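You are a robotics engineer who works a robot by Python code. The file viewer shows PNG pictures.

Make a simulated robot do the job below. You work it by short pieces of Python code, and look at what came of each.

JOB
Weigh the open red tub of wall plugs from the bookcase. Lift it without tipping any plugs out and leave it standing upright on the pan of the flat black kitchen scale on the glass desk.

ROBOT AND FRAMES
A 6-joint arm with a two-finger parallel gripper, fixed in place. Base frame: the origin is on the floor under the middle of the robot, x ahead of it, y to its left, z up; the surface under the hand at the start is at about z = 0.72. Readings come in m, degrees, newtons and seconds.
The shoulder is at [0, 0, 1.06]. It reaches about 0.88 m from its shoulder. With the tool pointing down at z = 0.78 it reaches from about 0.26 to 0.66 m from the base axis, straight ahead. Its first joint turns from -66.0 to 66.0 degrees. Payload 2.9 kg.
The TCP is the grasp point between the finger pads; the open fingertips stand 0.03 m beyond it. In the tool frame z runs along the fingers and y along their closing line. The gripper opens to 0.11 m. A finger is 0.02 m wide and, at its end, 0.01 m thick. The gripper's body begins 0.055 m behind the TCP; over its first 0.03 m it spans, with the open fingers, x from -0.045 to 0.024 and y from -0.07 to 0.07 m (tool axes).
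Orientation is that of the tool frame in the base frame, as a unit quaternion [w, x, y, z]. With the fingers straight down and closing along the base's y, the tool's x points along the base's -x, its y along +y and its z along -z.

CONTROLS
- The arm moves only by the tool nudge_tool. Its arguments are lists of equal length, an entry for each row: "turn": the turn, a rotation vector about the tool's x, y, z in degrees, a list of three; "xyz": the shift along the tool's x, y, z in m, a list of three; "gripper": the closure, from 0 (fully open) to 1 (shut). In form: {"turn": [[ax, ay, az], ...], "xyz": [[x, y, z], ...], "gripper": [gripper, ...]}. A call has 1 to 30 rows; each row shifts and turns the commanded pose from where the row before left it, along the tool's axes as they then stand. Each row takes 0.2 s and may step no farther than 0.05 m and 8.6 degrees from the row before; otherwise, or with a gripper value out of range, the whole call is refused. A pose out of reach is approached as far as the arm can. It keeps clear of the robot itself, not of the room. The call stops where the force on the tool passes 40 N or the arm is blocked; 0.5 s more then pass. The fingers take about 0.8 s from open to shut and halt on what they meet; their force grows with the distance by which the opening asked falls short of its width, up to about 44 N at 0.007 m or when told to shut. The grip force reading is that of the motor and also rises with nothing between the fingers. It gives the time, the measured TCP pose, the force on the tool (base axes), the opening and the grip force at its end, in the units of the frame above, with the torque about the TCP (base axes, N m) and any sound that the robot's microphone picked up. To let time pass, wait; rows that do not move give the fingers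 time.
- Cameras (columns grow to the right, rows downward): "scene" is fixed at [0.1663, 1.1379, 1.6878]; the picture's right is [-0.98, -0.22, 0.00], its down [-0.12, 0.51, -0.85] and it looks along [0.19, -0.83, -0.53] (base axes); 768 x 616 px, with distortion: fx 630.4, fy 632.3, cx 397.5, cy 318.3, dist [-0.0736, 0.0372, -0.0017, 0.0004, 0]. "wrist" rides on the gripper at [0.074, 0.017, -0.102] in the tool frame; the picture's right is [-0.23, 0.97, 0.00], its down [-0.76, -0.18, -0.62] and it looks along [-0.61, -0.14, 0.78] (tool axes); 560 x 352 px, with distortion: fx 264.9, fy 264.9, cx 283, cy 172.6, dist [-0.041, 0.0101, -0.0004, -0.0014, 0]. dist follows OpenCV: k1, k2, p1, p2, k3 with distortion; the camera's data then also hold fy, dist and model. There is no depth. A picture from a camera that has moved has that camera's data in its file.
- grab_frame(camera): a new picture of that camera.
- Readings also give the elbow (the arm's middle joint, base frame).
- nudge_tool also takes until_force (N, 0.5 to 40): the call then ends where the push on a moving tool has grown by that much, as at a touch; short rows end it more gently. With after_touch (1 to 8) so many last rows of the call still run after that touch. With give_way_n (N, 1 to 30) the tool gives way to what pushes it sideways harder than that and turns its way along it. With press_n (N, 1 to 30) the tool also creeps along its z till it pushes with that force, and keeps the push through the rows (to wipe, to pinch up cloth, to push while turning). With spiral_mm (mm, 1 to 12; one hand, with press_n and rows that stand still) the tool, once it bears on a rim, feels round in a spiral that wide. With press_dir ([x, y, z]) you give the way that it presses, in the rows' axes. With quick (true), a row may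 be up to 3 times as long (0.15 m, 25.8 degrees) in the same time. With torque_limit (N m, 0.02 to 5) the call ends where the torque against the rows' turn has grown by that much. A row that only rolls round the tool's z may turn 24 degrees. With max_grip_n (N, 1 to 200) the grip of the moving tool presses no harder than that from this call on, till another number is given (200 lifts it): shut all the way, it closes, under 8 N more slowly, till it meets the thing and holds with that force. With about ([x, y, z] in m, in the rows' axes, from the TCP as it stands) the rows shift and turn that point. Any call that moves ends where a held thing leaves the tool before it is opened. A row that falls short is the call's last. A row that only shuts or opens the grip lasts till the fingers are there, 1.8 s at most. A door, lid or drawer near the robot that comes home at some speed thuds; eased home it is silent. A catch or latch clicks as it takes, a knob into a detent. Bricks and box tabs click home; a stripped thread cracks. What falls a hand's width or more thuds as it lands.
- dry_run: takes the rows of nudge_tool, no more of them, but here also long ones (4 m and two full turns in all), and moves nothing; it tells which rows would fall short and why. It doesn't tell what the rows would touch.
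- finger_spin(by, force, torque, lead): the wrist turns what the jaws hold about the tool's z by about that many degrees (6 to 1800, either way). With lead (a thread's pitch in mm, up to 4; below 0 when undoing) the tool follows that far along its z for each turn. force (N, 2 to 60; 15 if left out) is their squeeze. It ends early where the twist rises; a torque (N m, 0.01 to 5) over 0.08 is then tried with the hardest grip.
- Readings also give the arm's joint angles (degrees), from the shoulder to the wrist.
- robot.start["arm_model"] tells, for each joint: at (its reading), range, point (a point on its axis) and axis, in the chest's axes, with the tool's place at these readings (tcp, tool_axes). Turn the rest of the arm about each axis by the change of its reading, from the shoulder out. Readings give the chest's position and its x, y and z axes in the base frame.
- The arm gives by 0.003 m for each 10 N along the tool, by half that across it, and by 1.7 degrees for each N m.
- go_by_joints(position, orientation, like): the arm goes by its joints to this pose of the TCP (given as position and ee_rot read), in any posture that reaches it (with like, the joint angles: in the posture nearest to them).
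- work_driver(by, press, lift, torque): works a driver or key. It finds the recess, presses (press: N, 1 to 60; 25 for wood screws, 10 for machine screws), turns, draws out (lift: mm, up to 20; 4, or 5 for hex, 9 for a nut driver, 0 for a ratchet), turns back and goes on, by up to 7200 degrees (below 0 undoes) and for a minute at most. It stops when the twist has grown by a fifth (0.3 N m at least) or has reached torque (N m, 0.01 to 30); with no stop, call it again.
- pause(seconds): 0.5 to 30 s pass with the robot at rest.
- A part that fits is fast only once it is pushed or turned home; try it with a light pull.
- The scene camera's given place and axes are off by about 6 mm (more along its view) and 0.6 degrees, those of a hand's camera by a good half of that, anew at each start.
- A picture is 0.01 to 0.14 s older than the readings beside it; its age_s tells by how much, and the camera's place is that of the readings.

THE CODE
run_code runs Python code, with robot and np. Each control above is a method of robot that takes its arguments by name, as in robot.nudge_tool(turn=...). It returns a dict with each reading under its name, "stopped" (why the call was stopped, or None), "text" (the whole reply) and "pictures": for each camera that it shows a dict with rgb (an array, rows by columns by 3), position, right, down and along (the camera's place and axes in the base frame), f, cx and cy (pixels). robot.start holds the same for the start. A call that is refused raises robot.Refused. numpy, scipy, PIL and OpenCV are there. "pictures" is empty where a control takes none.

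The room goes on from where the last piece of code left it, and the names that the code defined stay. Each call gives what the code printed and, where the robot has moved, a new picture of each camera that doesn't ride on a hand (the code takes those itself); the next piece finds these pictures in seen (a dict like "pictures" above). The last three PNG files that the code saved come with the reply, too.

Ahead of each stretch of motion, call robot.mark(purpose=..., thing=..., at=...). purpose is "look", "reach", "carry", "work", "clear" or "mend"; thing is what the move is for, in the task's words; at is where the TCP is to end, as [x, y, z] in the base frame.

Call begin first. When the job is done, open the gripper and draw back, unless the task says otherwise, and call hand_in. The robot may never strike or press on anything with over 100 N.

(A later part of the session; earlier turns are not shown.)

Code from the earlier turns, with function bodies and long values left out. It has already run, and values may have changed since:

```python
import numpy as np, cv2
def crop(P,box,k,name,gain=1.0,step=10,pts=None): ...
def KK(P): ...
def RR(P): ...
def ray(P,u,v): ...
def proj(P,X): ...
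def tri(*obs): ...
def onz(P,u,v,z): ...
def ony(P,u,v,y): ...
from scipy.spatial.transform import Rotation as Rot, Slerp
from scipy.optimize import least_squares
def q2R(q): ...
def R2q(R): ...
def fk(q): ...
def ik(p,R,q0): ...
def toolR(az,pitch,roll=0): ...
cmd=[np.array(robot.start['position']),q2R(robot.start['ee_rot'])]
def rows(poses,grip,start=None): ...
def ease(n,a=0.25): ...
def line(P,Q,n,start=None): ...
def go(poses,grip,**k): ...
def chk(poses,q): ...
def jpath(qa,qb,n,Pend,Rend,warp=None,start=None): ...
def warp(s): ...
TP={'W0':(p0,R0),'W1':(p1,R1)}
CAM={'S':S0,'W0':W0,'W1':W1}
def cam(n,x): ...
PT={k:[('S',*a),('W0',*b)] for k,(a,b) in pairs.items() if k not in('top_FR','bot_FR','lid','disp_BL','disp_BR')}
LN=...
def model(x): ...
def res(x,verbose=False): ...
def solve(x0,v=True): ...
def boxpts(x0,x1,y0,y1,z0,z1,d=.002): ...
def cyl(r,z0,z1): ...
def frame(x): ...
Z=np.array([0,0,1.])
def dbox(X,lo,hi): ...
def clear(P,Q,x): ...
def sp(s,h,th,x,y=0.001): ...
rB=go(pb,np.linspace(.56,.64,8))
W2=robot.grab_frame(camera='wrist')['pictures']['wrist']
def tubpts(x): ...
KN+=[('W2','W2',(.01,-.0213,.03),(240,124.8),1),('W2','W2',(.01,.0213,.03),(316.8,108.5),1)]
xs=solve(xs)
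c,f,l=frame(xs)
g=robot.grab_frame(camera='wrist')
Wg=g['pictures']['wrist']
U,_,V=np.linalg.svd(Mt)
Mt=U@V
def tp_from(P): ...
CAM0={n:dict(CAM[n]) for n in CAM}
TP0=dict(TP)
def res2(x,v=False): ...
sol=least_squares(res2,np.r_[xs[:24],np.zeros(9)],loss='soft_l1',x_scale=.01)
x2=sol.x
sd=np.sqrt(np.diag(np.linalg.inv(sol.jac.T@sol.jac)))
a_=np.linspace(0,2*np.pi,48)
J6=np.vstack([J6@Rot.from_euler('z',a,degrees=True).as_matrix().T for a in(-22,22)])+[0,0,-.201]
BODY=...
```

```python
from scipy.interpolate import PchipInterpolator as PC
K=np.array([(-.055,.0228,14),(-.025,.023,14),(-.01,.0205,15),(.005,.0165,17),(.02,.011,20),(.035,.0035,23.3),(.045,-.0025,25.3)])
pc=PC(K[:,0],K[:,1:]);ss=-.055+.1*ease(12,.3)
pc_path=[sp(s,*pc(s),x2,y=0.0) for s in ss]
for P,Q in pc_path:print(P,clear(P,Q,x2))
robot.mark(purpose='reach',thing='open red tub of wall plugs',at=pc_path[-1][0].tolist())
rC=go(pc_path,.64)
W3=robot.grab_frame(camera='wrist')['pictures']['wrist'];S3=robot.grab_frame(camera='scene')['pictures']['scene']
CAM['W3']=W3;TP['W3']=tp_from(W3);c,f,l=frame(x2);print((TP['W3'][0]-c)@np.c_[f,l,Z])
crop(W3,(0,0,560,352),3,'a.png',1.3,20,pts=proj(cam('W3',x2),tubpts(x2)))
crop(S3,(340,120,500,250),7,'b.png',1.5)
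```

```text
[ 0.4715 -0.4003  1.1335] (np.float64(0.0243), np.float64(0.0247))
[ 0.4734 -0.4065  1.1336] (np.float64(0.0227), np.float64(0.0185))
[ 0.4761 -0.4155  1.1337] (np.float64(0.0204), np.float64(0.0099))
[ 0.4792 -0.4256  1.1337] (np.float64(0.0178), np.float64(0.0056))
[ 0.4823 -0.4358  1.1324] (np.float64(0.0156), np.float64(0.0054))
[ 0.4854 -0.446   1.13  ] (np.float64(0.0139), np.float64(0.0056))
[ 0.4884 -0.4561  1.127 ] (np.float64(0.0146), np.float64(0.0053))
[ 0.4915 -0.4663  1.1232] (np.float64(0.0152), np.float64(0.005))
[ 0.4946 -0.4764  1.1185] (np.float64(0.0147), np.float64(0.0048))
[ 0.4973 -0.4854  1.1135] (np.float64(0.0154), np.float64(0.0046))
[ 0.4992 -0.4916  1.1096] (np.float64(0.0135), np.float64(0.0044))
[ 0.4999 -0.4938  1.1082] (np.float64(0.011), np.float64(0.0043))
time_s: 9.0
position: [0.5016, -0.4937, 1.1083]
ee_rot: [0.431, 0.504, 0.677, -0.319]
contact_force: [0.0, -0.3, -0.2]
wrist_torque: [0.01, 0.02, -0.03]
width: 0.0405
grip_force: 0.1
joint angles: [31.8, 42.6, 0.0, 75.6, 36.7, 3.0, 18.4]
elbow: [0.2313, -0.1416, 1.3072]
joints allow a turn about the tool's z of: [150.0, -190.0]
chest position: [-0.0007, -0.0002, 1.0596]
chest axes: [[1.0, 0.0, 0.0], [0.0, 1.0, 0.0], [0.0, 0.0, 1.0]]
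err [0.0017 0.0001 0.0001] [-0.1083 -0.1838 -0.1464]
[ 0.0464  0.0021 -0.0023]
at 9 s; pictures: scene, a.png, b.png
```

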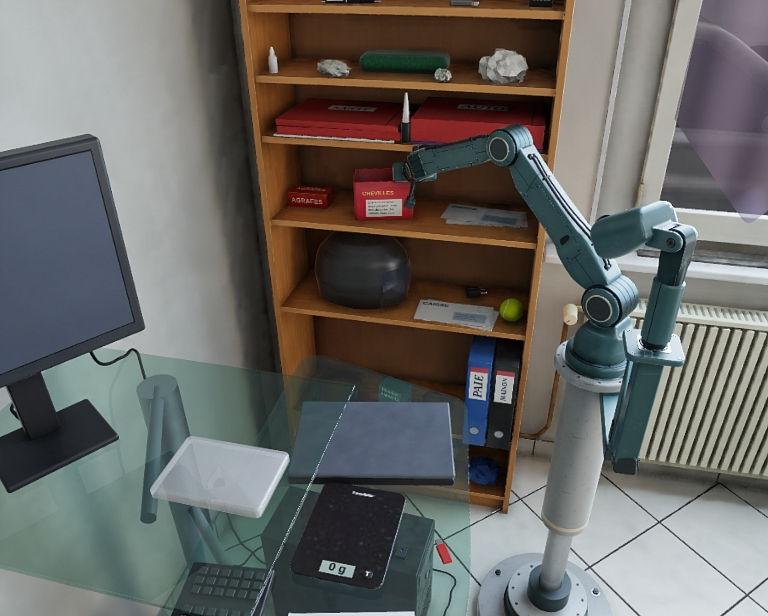

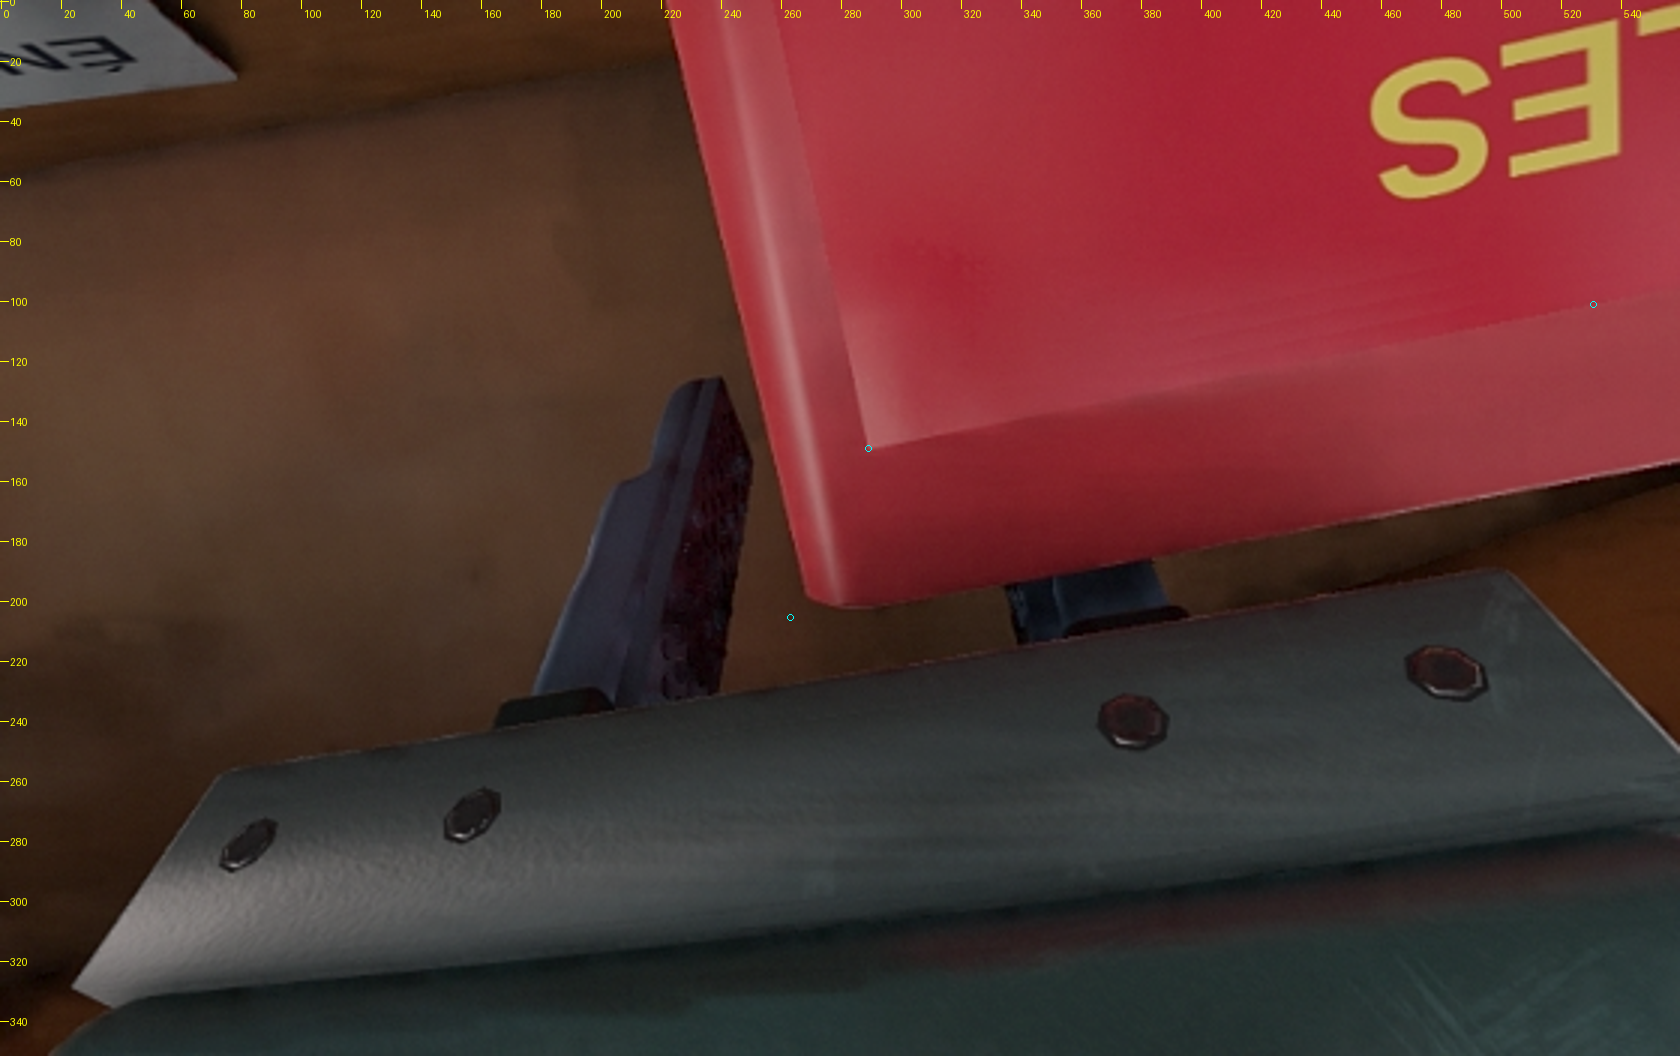

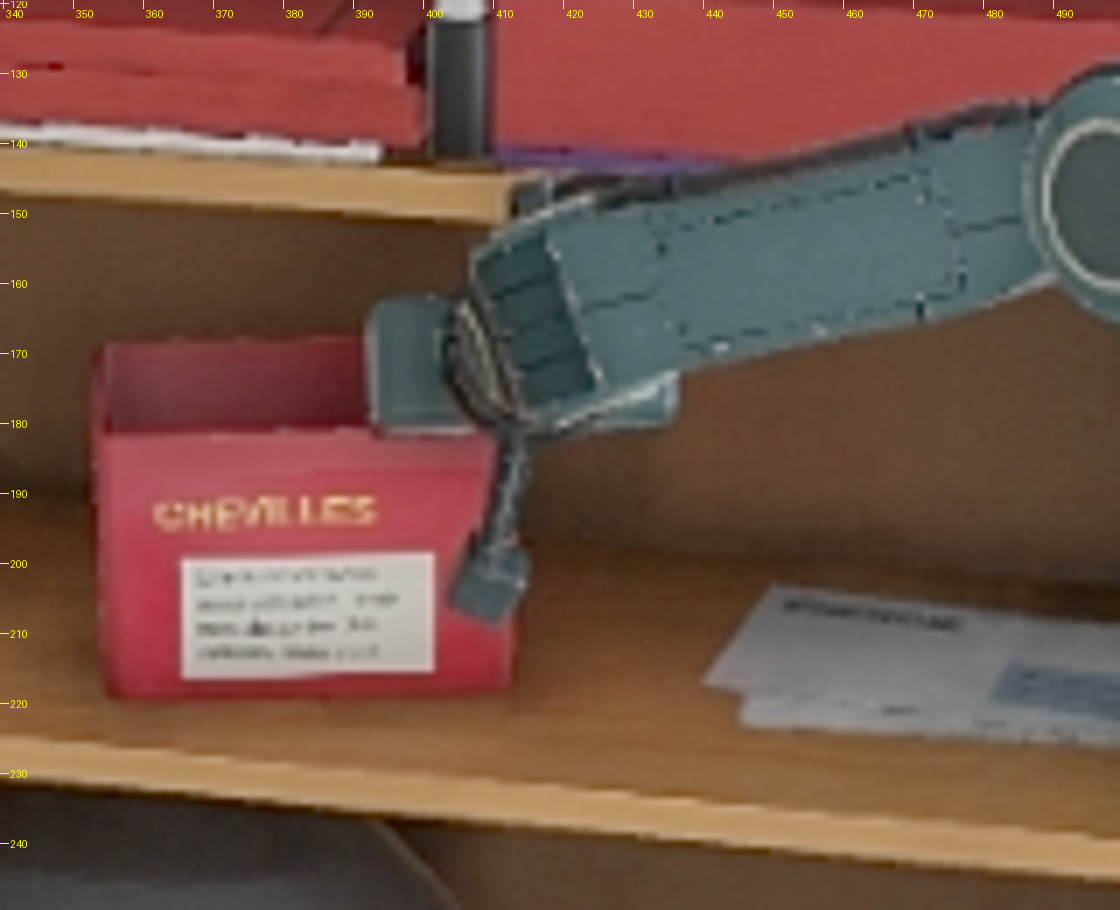

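```python
robot.mark(purpose='reach',thing='open red tub of wall plugs',at=cmd[0].tolist())
rD=go([tuple(cmd)]*4,[.78,.9,1,1])
W4=robot.grab_frame(camera='wrist')['pictures']['wrist'];S4=robot.grab_frame(camera='scene')['pictures']['scene']
crop(W4,(0,0,560,352),3,'a.png',1.3,20)
crop(S4,(340,120,500,250),7,'b.png',1.5)
```

```text
time_s: 10.3
position: [0.5017, -0.4937, 1.1082]
ee_rot: [0.431, 0.503, 0.678, -0.318]
contact_force: [-0.3, 0.4, 0.5]
mean force: [-0.16, 0.09, 0.12]
wrist_torque: [-0.08, 0.01, -0.01]
width: 0.0026
grip_force: 43.7
joint angles: [31.7, 42.7, 0.0, 75.6, 36.7, 3.0, 18.3]
elbow: [0.2313, -0.1416, 1.3072]
joints allow a turn about the tool's z of: [150.0, -190.0]
chest position: [-0.0007, -0.0002, 1.0596]
chest axes: [[1.0, 0.0, 0.0], [0.0, 1.0, 0.0], [0.0, 0.0, 1.0]]
err [0.0018 0.0001 0.    ] [-0.0433 -0.1556  0.0383]
at 10 s; pictures: scene, a.png, b.png
```

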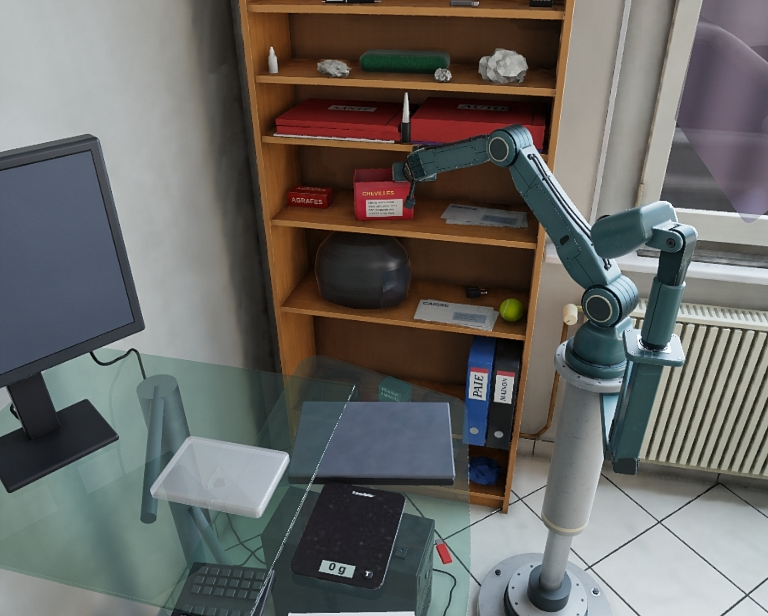

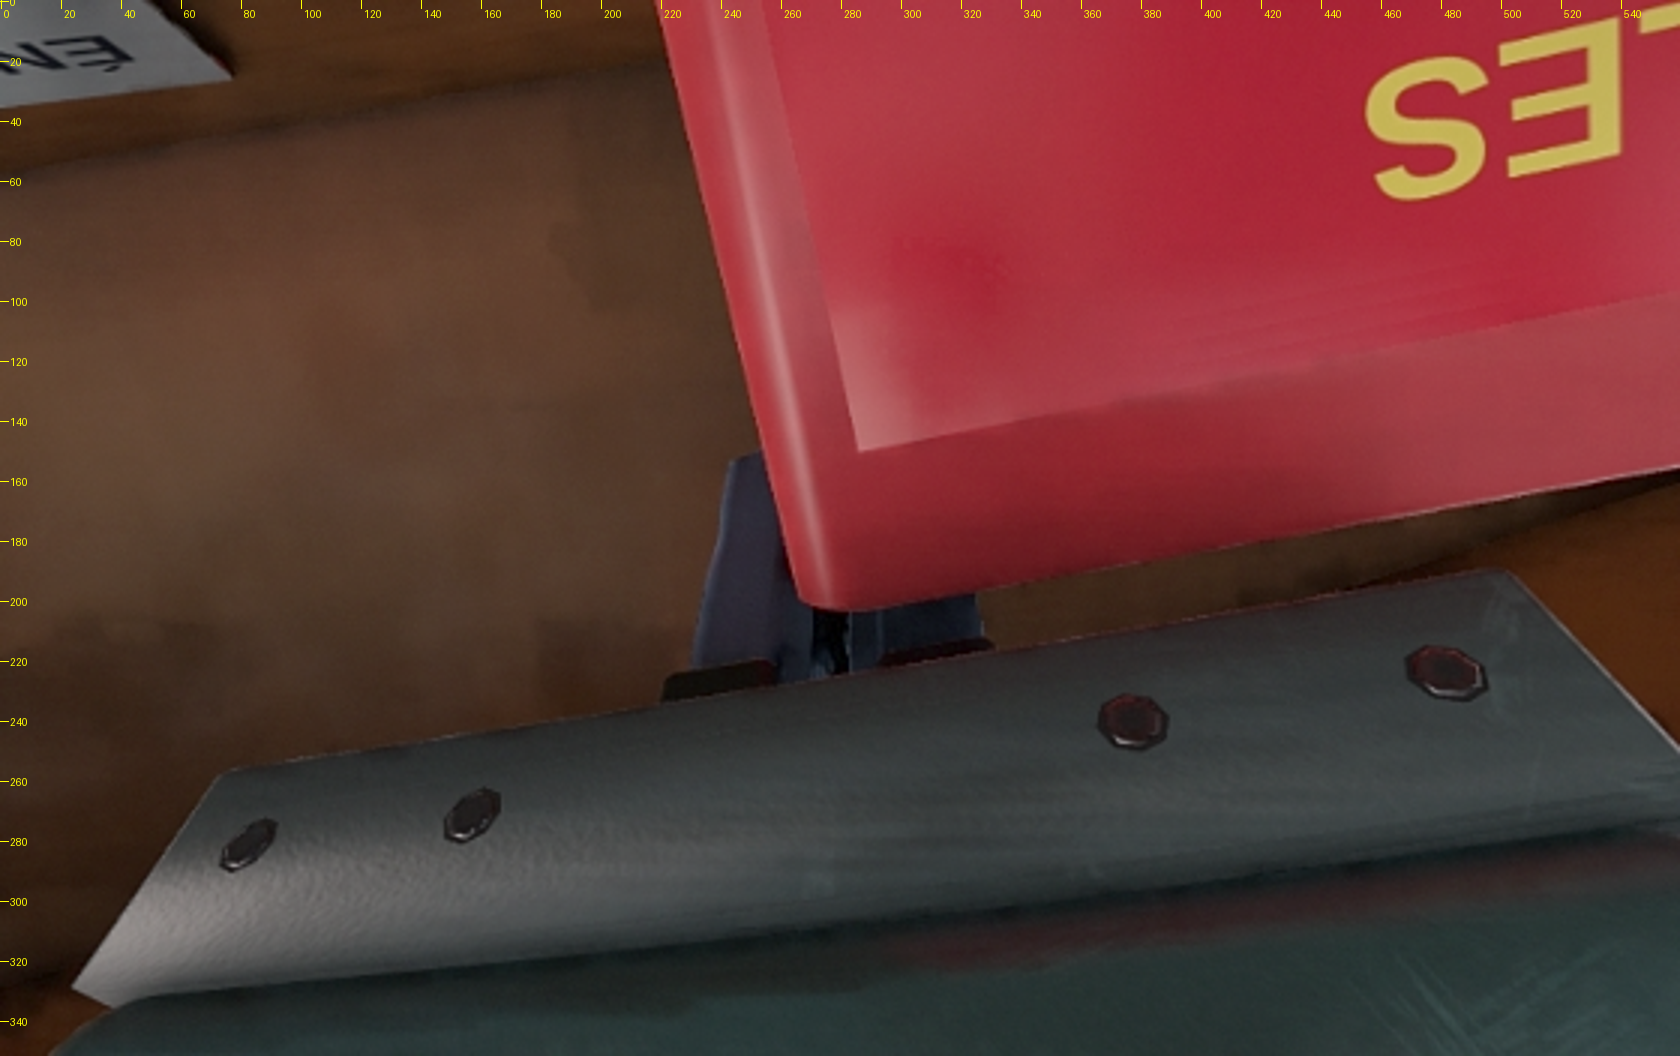

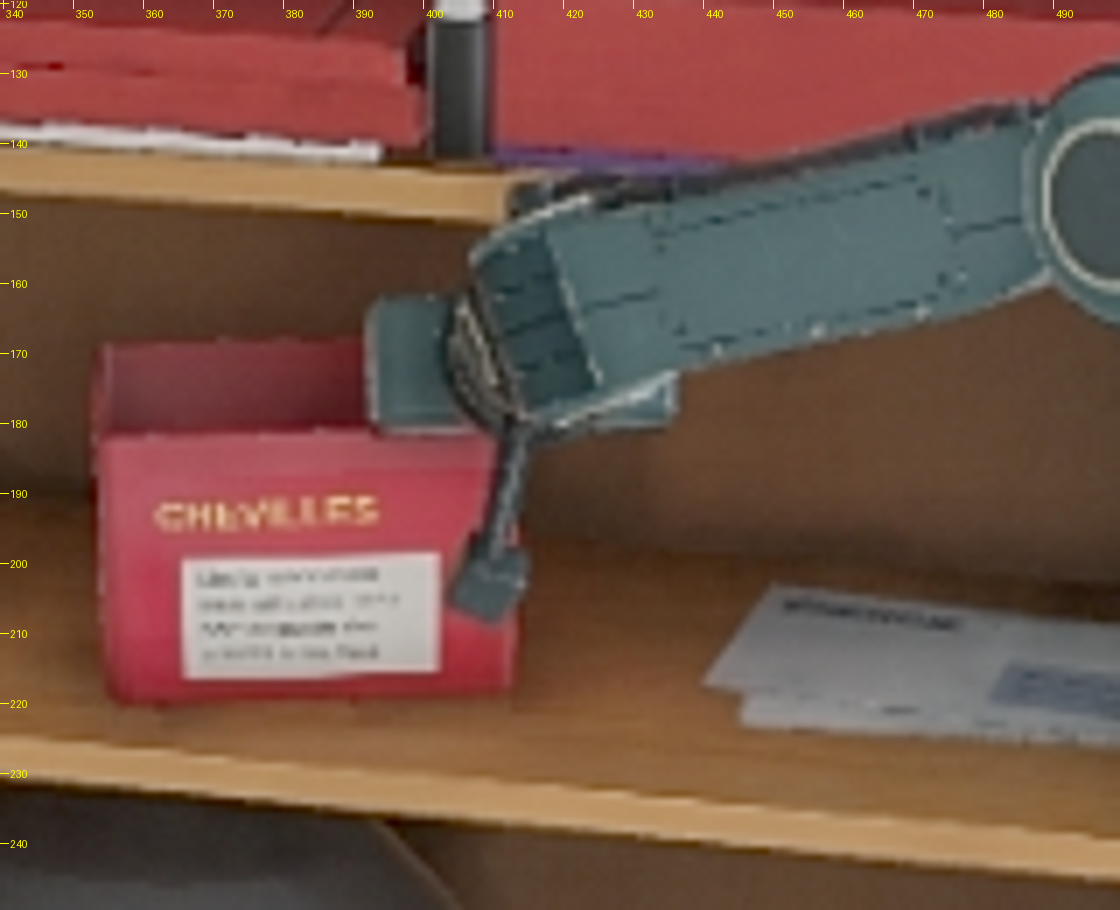

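```python
PG,RG=cmd[0].copy(),cmd[1].copy()
pl=[sp(s,h,th,x2,y=0) for s,h,th in [(.045,-.0005,25.3),(.0435,.003,25),(.04,.006,24.5),(.034,.0075,24),(.03,.008,23.8)]]
for P,Q in pl:print(P,clear(P,Q,x2))
robot.mark(purpose='carry',thing='open red tub of wall plugs',at=[.42,.30,.845])
rE=go(pl,1)
W5=robot.grab_frame(camera='wrist')['pictures']['wrist'];S5=robot.grab_frame(camera='scene')['pictures']['scene']
crop(W5,(0,0,560,352),3,'a.png',1.3,20)
crop(S5,(340,120,500,250),7,'b.png',1.5)
```

```text
[ 0.4999 -0.4938  1.1102] (np.float64(0.0104), np.float64(0.0062))
[ 0.4995 -0.4924  1.1137] (np.float64(0.0091), np.float64(0.0085))
[ 0.4984 -0.489   1.1167] (np.float64(0.0093), np.float64(0.0095))
[ 0.4967 -0.4833  1.1182] (np.float64(0.0098), np.float64(0.0082))
[ 0.4955 -0.4794  1.1187] (np.float64(0.0097), np.float64(0.007))
time_s: 11.7
position: [0.4965, -0.4801, 1.1186]
ee_rot: [0.439, 0.499, 0.673, -0.324]
contact_force: [0.2, 0.2, -1.4]
wrist_torque: [-0.02, 0.09, -0.03]
width: 0.0026
grip_force: 43.9
joint angles: [30.4, 40.3, 0.0, 78.7, 38.2, 1.7, 19.4]
elbow: [0.2222, -0.1328, 1.3206]
joints allow a turn about the tool's z of: [150.0, -190.0]
chest position: [-0.0007, -0.0002, 1.0596]
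chest axes: [[1.0, 0.0, 0.0], [0.0, 1.0, 0.0], [0.0, 0.0, 1.0]]
err [ 0.001  -0.0007 -0.0001] [ 0.084  -0.0953  0.0593]
at 12 s; pictures: scene, a.png, b.png
```

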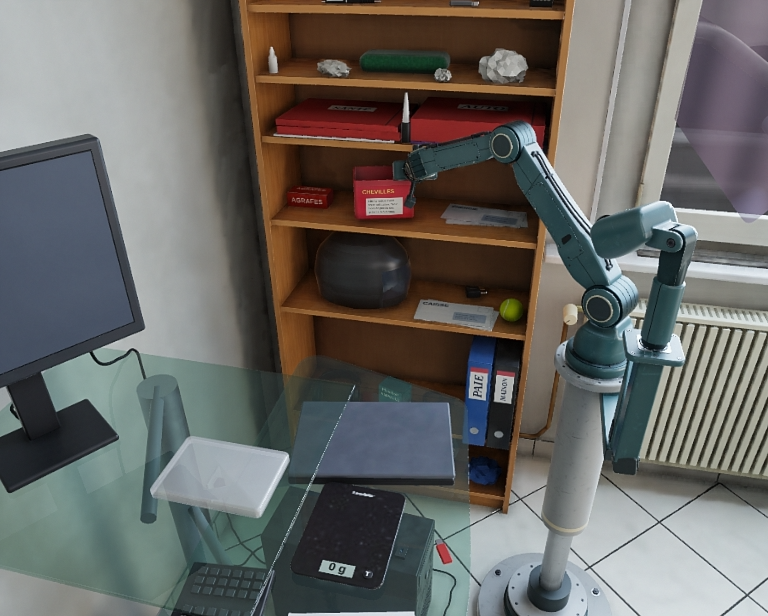

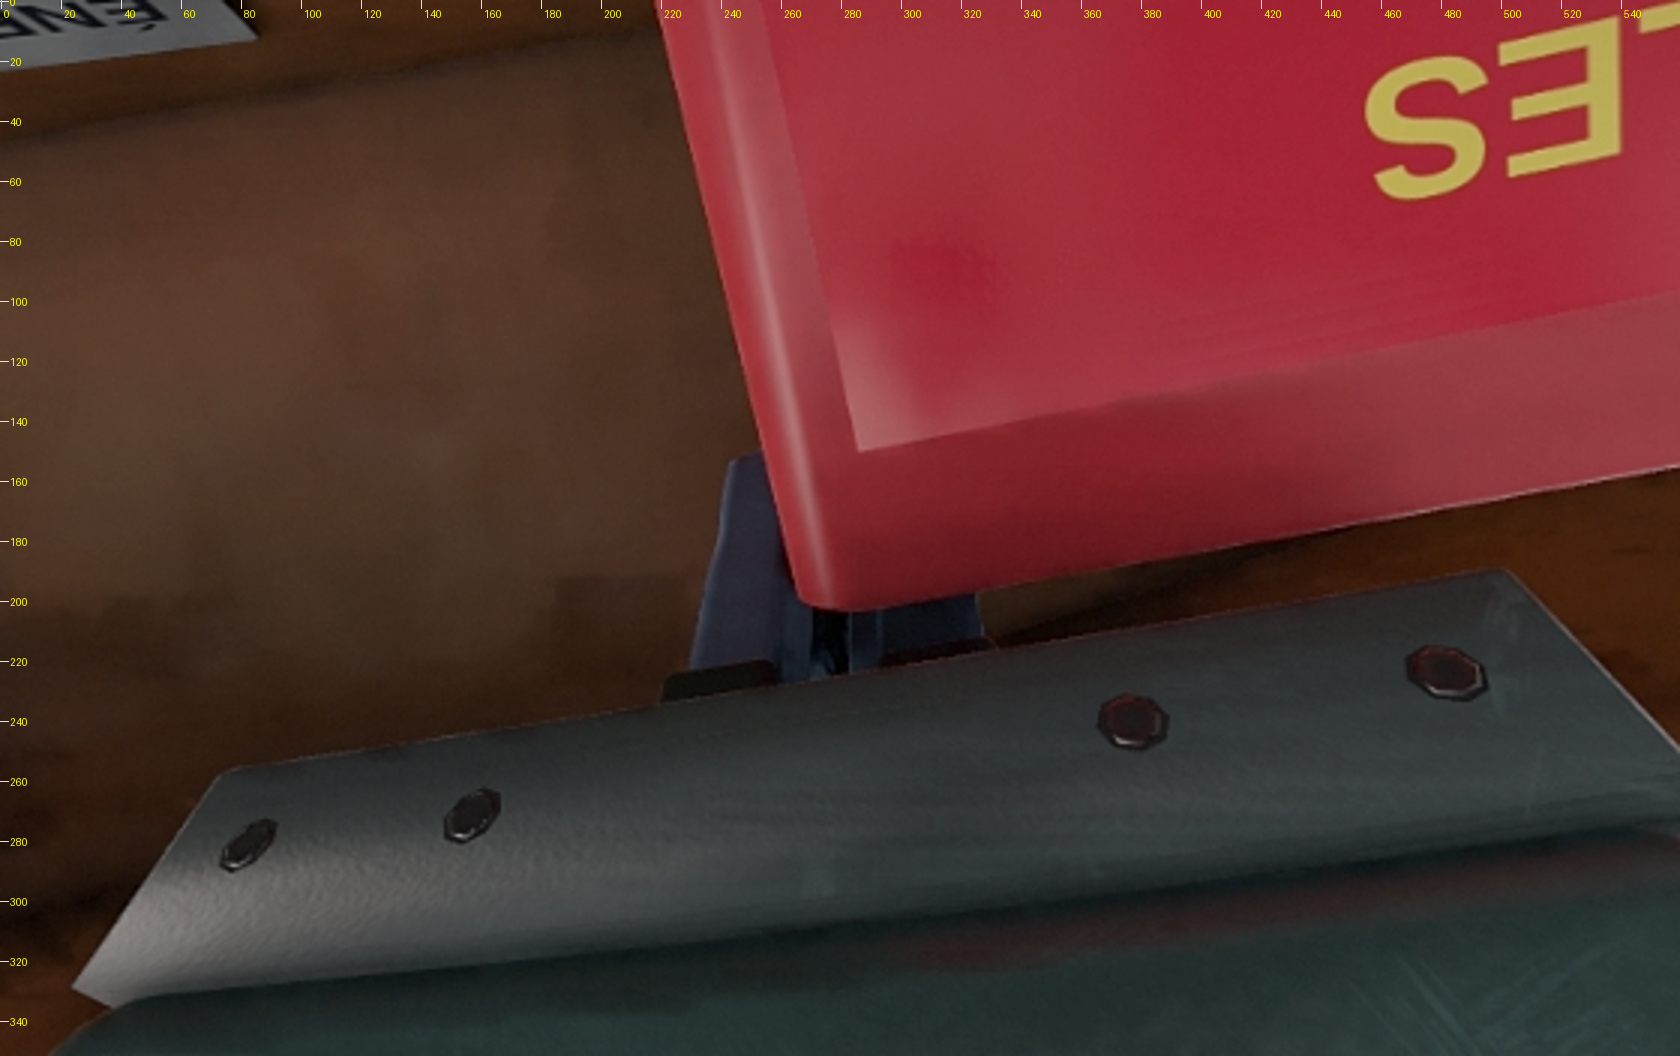

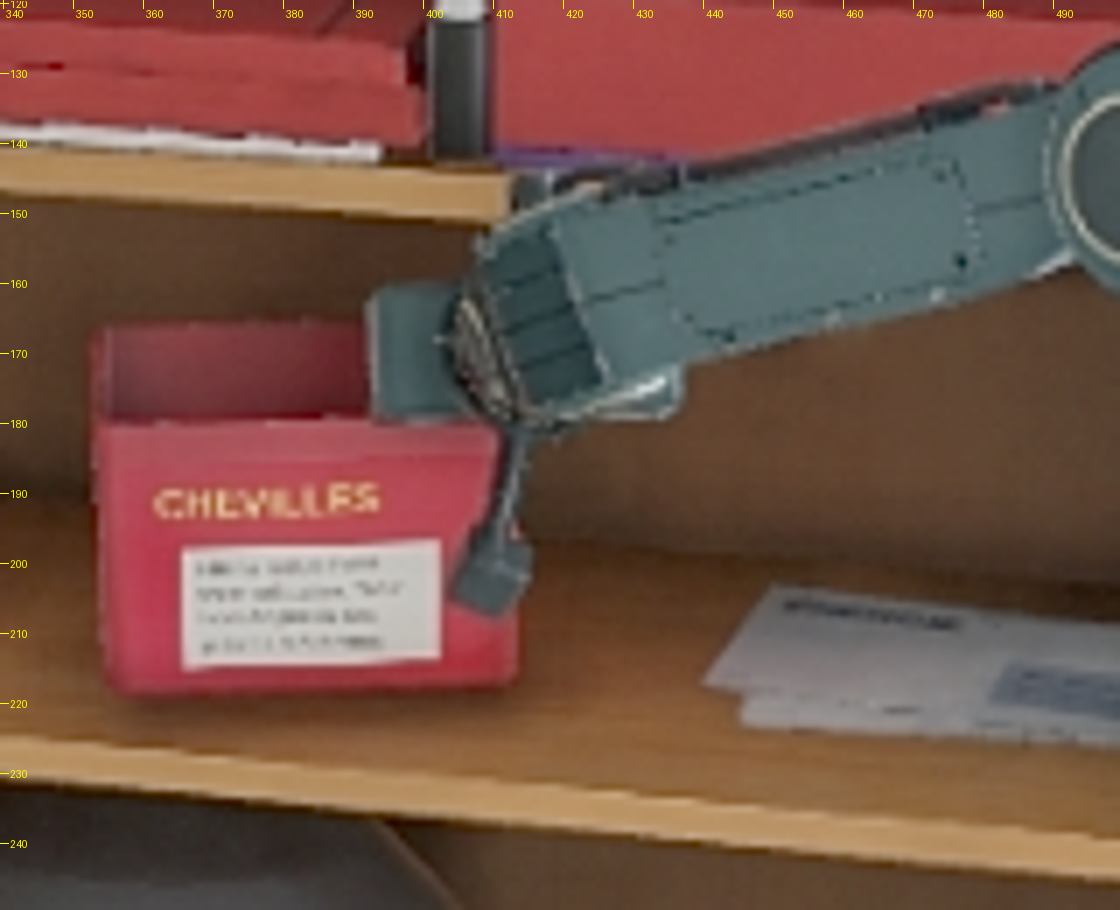

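```python
Sc=cam('S',x2);Wc=cam('W0',x2)
sc=np.array([onz(Sc,*p,0.7378) for p in [(325,480),(407,494),(380,591),(287,572)]]);print(sc,sc.mean(0),'tare',onz(Sc,368,574,.739))
print('glass corner',tri((Sc,354.5,385.5),(Wc,429,82)))
for z in (.98,1.0):print(z,[onz(Sc,*p,z) for p in [(354.5,385.5),(271,568),(283,375),(110,349)]],onz(Wc,559,55.5,z))
c,f,l=frame(x2);TUB=(tubpts(x2)-PG)@RG
RP=toolR(5,25.3);ctr=np.array([sc.mean(0)[0],0.380]);off=(TUB@RP.T).mean(0);PP=np.r_[ctr-off[:2],0.7378-(TUB@RP.T)[:,2].min()];print('place',PP)
K=np.array([(*cmd[0],np.degrees(x2[14]),23.8),(.476,-.40,1.1205,-72.5,23.8),(.468,-.31,1.122,-65,24.8),(.475,-.22,1.108,-53,25.3),(.49,-.10,1.025,-35,25.3),(.487,.03,.93,-17,25.3),(.46,.16,.897,-2.5,25.3),(PP[0]+.005,PP[1]-.025,.882,4.5,25.3),(PP[0],PP[1],PP[2]+.018,5,25.3)])
u=np.r_[0,np.cumsum(np.linalg.norm(np.diff(K[:,:3],axis=0),axis=1))];pc=PC(u,K)
carry=[(k[:3],toolR(k[3],k[4])) for k in pc(u[-1]*np.minimum(ease(29,.3),1))]
q=rE['joint angles']
TB=boxpts(0,x2[16],0,x2[15],-(x2[17]-x2[18]),0,.005)@np.c_[f,l,Z].T+c;TB=(TB-PG)@RG
for P,Q in carry:
    q,e=ik(P,Q,q);T=TB@Q.T+P;A=np.vstack([T,BODY@Q.T+P])
    print(P,q.round(0),'up',clear(P,Q,x2)[0],'shelf %.3f glass %.3f laptop %.3f'%(dbox(A,(.1,-.7,0),(.9,-.369,1.0015)),dbox(A,(.435,.28,.975),(1.2,1.5,1.02)),dbox(A,(.26,0,0),(.64,.29,.752))))
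rw=rows(carry,1);print(np.linalg.norm(rw['turn'],axis=1).max(),np.linalg.norm(rw['xyz'],axis=1).max())
print(robot.dry_run(**rows(carry+[(PP-Z*.004,RP)],1))['text'])
```

```text
[[0.515  0.2865 0.7378]
 [0.3454 0.2861 0.7378]
 [0.345  0.5087 0.7378]
 [0.512  0.5089 0.7378]] [0.4293 0.3975 0.7378] tare [0.3731 0.4816 0.739 ]
glass corner (array([0.4403, 0.2927, 0.9963]), [np.float64(0.0008561851397005065), np.float64(0.0008561851397004723)])
0.98 [array([0.4475, 0.2722, 0.98  ]), array([0.4479, 0.6687, 0.98  ]), array([0.5857, 0.2716, 0.98  ]), array([0.9547, 0.2699, 0.98  ])] [0.4483 0.5098 0.98  ]
1.0 [array([0.4397, 0.2968, 1.    ]), array([0.4401, 0.682 , 1.    ]), array([0.574 , 0.2961, 1.    ]), array([0.9325, 0.2945, 1.    ])] [0.4388 0.4909 1.    ]
place [0.426  0.2992 0.8445]
[ 0.4945 -0.4762  1.1188] [30. 40.  0. 80. 39.  1. 20.] up 0.0097 shelf 0.009 glass 0.566 laptop 0.444
[ 0.4914 -0.4664  1.119 ] [29. 39.  0. 82. 39.  1. 21.] up 0.0125 shelf 0.010 glass 0.556 laptop 0.437
[ 0.4867 -0.4505  1.1194] [28. 37.  0. 85. 40. -0. 22.] up 0.0126 shelf 0.010 glass 0.541 laptop 0.427
[ 0.4812 -0.4288  1.1199] [26. 35.  0. 90. 42. -1. 24.] up 0.0136 shelf 0.011 glass 0.521 laptop 0.413
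[ 0.4763 -0.4019  1.1205] [23. 32.  0. 94. 44. -2. 27.] up 0.0243 shelf 0.011 glass 0.496 laptop 0.398
[ 0.4722 -0.3705  1.1211] [20. 30.  0. 99. 45. -2. 29.] up 0.0367 shelf 0.013 glass 0.468 laptop 0.382
[ 0.4689 -0.3356  1.1218] [ 17.  26.   0. 104.  45.  -3.  31.] up 0.0605 shelf 0.014 glass 0.441 laptop 0.352
[ 0.4682 -0.2987  1.1217] [ 13.  23.   0. 109.  45.  -5.  32.] up 0.0892 shelf 0.017 glass 0.414 laptop 0.323
[ 0.4708 -0.2605  1.117 ] [  9.  21.   0. 114.  44.  -7.  33.] up 0.1184 shelf 0.053 glass 0.381 laptop 0.293
[ 0.4746 -0.224   1.109 ] [  6.  20.   0. 118.  43.  -9.  34.] up 0.1481 shelf 0.092 glass 0.350 laptop 0.267
[ 0.4787 -0.191   1.0958] [  2.  20.   0. 121.  42. -12.  35.] up 0.1776 shelf 0.129 glass 0.322 laptop 0.243
[ 0.4838 -0.16    1.0742] [ -1.  22.   0. 124.  42. -17.  38.] up 0.2091 shelf 0.163 glass 0.293 laptop 0.216
[ 0.4882 -0.13    1.0489] [ -4.  25.   0. 127.  42. -22.  41.] up 0.2423 shelf 0.197 glass 0.258 laptop 0.190
[ 0.49   -0.0997  1.0248] [ -8.  28.   0. 129.  43. -26.  44.] up 0.2756 shelf 0.232 glass 0.222 laptop 0.166
[ 0.4898 -0.0695  1.001 ] [-11.  31.   0. 131.  45. -31.  48.] up 0.3093 shelf 0.263 glass 0.189 laptop 0.142
[ 0.4893 -0.0398  0.9757] [-15.  35.   0. 132.  47. -35.  52.] up 0.3439 shelf 0.285 glass 0.156 laptop 0.117
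[ 0.4884 -0.0096  0.952 ] [-18.  40.   0. 133.  49. -39.  56.] up 0.3783 shelf 0.309 glass 0.126 laptop 0.093
[0.4873 0.0219 0.9334] [-22.  43.   0. 133.  51. -41.  59.] up 0.411 shelf 0.337 glass 0.100 laptop 0.075
[0.4844 0.0557 0.921 ] [-26.  46.   0. 133.  53. -43.  61.] up 0.4402 shelf 0.366 glass 0.077 laptop 0.062
[0.4771 0.0916 0.911 ] [-31.  48.   0. 133.  54. -44.  64.] up 0.47 shelf 0.398 glass 0.066 laptop 0.052
[0.4678 0.1285 0.9028] [-36.  50.   0. 132.  56. -44.  66.] up 0.5004 shelf 0.431 glass 0.070 laptop 0.044
[0.459  0.1642 0.8963] [-41.  51.   0. 131.  57. -43.  67.] up 0.5306 shelf 0.465 glass 0.057 laptop 0.038
[0.4503 0.1987 0.8923] [-45.  52.   0. 129.  57. -41.  68.] up 0.5596 shelf 0.497 glass 0.046 laptop 0.034
[0.4419 0.2302 0.8895] [-49.  52.   0. 127.  57. -38.  68.] up 0.5864 shelf 0.525 glass 0.042 laptop 0.031
[0.4351 0.2563 0.886 ] [-52.  53.   0. 125.  57. -36.  67.] up 0.6097 shelf 0.549 glass 0.040 laptop 0.027
[0.4306 0.2759 0.8814] [-54.  54.   0. 123.  56. -34.  67.] up 0.6286 shelf 0.567 glass 0.046 laptop 0.023
[0.4279 0.289  0.8724] [-56.  56.   0. 121.  57. -33.  68.] up 0.644 shelf 0.580 glass 0.053 laptop 0.014
[0.4264 0.2966 0.865 ] [-57.  57.   0. 119.  57. -32.  68.] up 0.6539 shelf 0.587 glass 0.059 laptop 0.007
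[0.426  0.2992 0.8625] [-57.  58.   0. 119.  57. -32.  68.] up 0.6572 shelf 0.590 glass 0.061 laptop 0.006
5.245851729920903 0.03949936701338353
every row is in reach
at 12 s; pictures: scene
```

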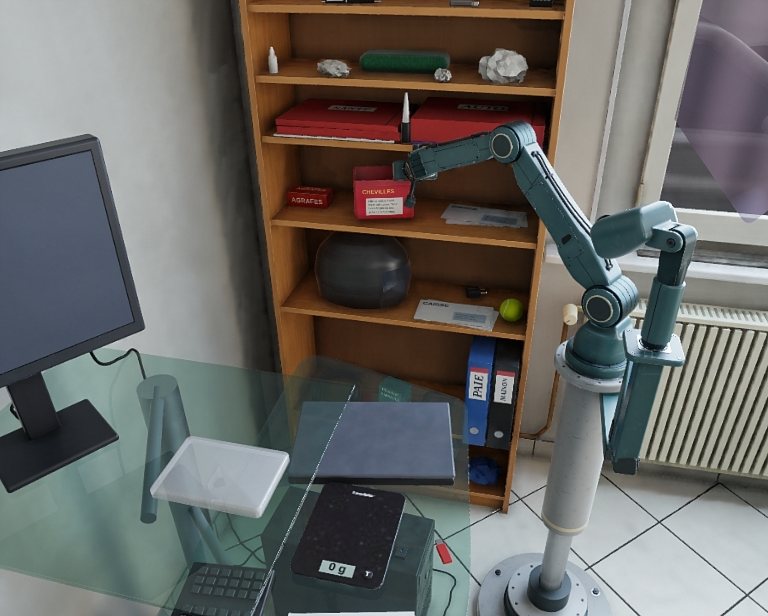

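```python
robot.mark(purpose='carry',thing='open red tub of wall plugs',at=PP.tolist())
rF=go(carry,1)
W6=robot.grab_frame(camera='wrist')['pictures']['wrist'];S6=robot.grab_frame(camera='scene')['pictures']['scene']
p6,R6=tp_from(W6);T6=TUB@R6.T+p6;print(T6)
crop(W6,(0,0,560,352),2,'a.png',1.3,20)
crop(S6,(260,400,520,616),5,'b.png',1.4,pts=proj(Sc,T6))
```

```text
time_s: 17.8
position: [0.4276, 0.2999, 0.8633]
ee_rot: [0.534, -0.036, 0.844, 0.022]
contact_force: [0.1, -1.0, -1.4]
wrist_torque: [-0.07, 0.01, 0.02]
width: 0.0026
grip_force: 44.2
joint angles: [-56.9, 57.6, 0.0, 118.8, 57.1, -31.8, 67.9]
elbow: [0.1787, 0.2717, 1.2305]
joints allow a turn about the tool's z of: [100.0, -240.0]
chest position: [-0.0007, -0.0002, 1.0596]
chest axes: [[1.0, 0.0, 0.0], [0.0, 1.0, 0.0], [0.0, 0.0, 1.0]]
err [0.0016 0.0007 0.0008] [-0.0801  0.0533 -0.1628]
[[0.3844 0.2964 0.8655]
 [0.3841 0.2962 0.7563]
 [0.3707 0.4563 0.8652]
 [0.3704 0.4561 0.756 ]
 [0.4948 0.3059 0.8652]
 [0.4945 0.3056 0.756 ]
 [0.4811 0.4658 0.8649]
 [0.4809 0.4655 0.7557]]
at 18 s; pictures: scene, a.png, b.png
```

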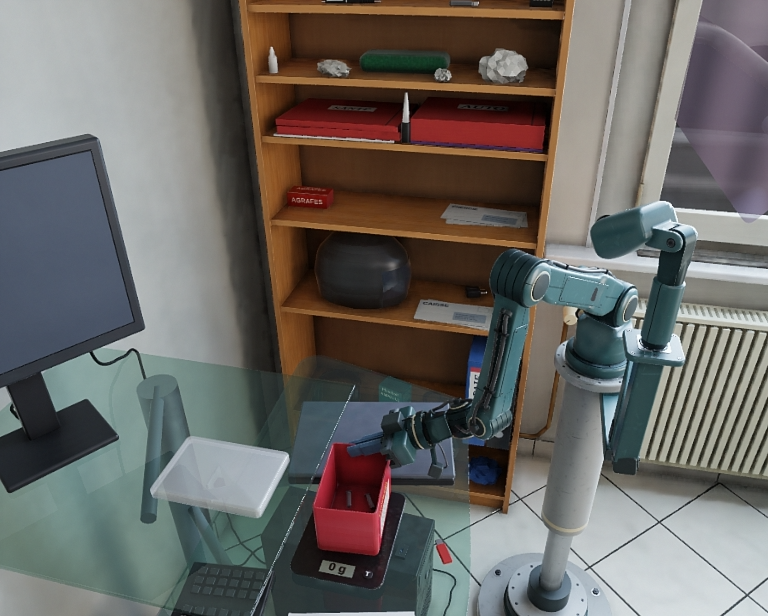

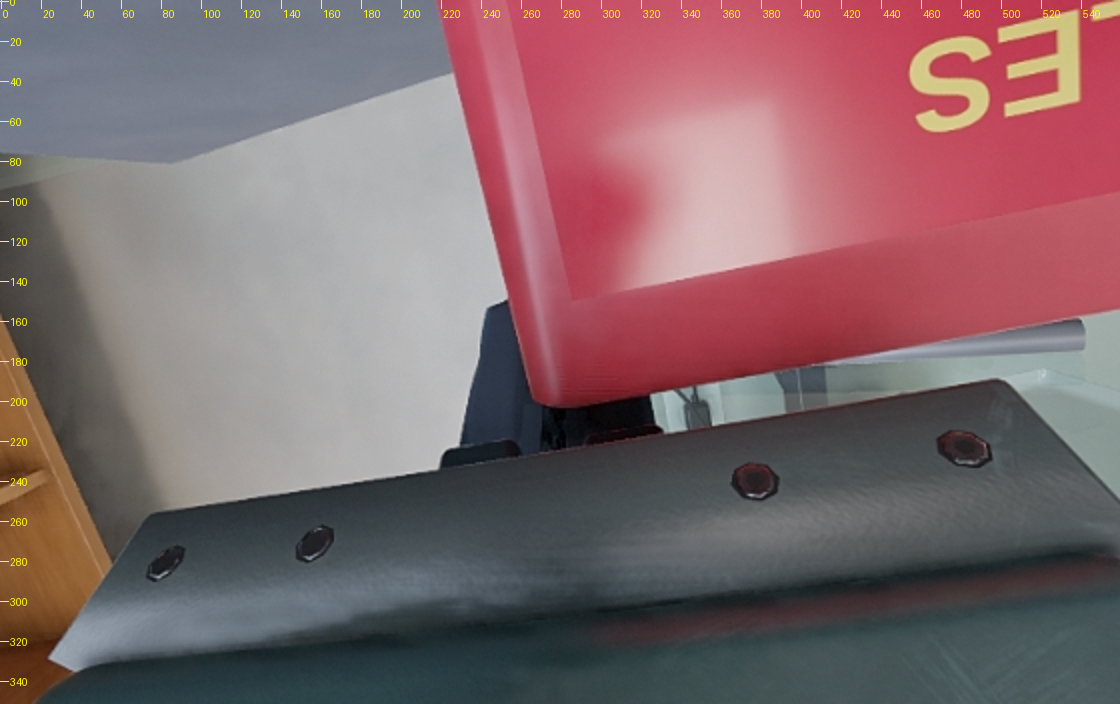

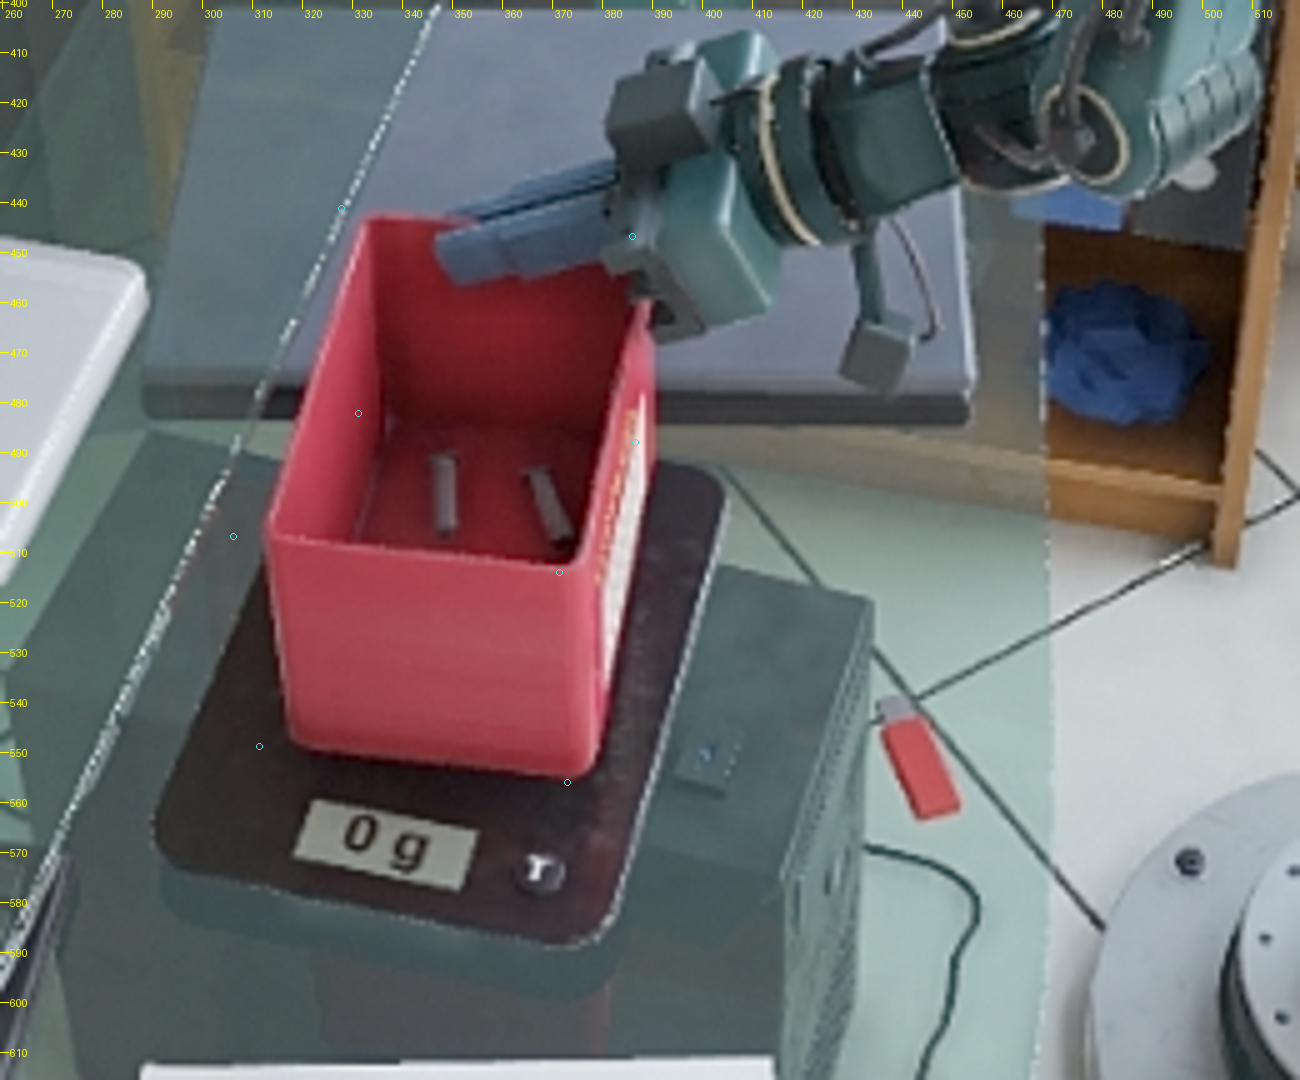

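```python
P=cmd[0].copy()
dn=[(P+np.array([dx,0,-dz]),RP) for dx,dz in [(.0015,.004),(.003,.008),(.004,.0115),(.004,.014)]+[(.004,.014+.0012*i) for i in range(1,11)]]
robot.mark(purpose='carry',thing='open red tub of wall plugs',at=(PP+[.004,0,0]).tolist())
rG=go(dn,1,until_force=2.5)
W7=robot.grab_frame(camera='wrist')['pictures']['wrist'];S7=robot.grab_frame(camera='scene')['pictures']['scene']
crop(W7,(0,0,560,352),2,'a.png',1.3,20)
crop(S7,(260,400,520,616),5,'b.png',1.4)
```

```text
time_s: 20.1
position: [0.4304, 0.2991, 0.8461]
ee_rot: [0.535, -0.036, 0.844, 0.024]
contact_force: [-0.8, 0.5, 0.4]
wrist_torque: [-0.01, -0.07, 0.0]
width: 0.0026
grip_force: 44.1
joint angles: [-56.4, 60.6, 0.0, 117.1, 57.6, -33.1, 68.9]
elbow: [0.1851, 0.2789, 1.2151]
joints allow a turn about the tool's z of: [100.0, -240.0]
chest position: [-0.0007, -0.0002, 1.0596]
chest axes: [[1.0, 0.0, 0.0], [0.0, 1.0, 0.0], [0.0, 0.0, 1.0]]
stopped in row 9: the force on the tool changed by as much as was asked; the commanded pose now lies on the row's line, as far along as the tool got
err [ 0.0004 -0.0001  0.0096] [ 0.1176 -0.035  -0.0429]
at 20 s; pictures: scene, a.png, b.png
```

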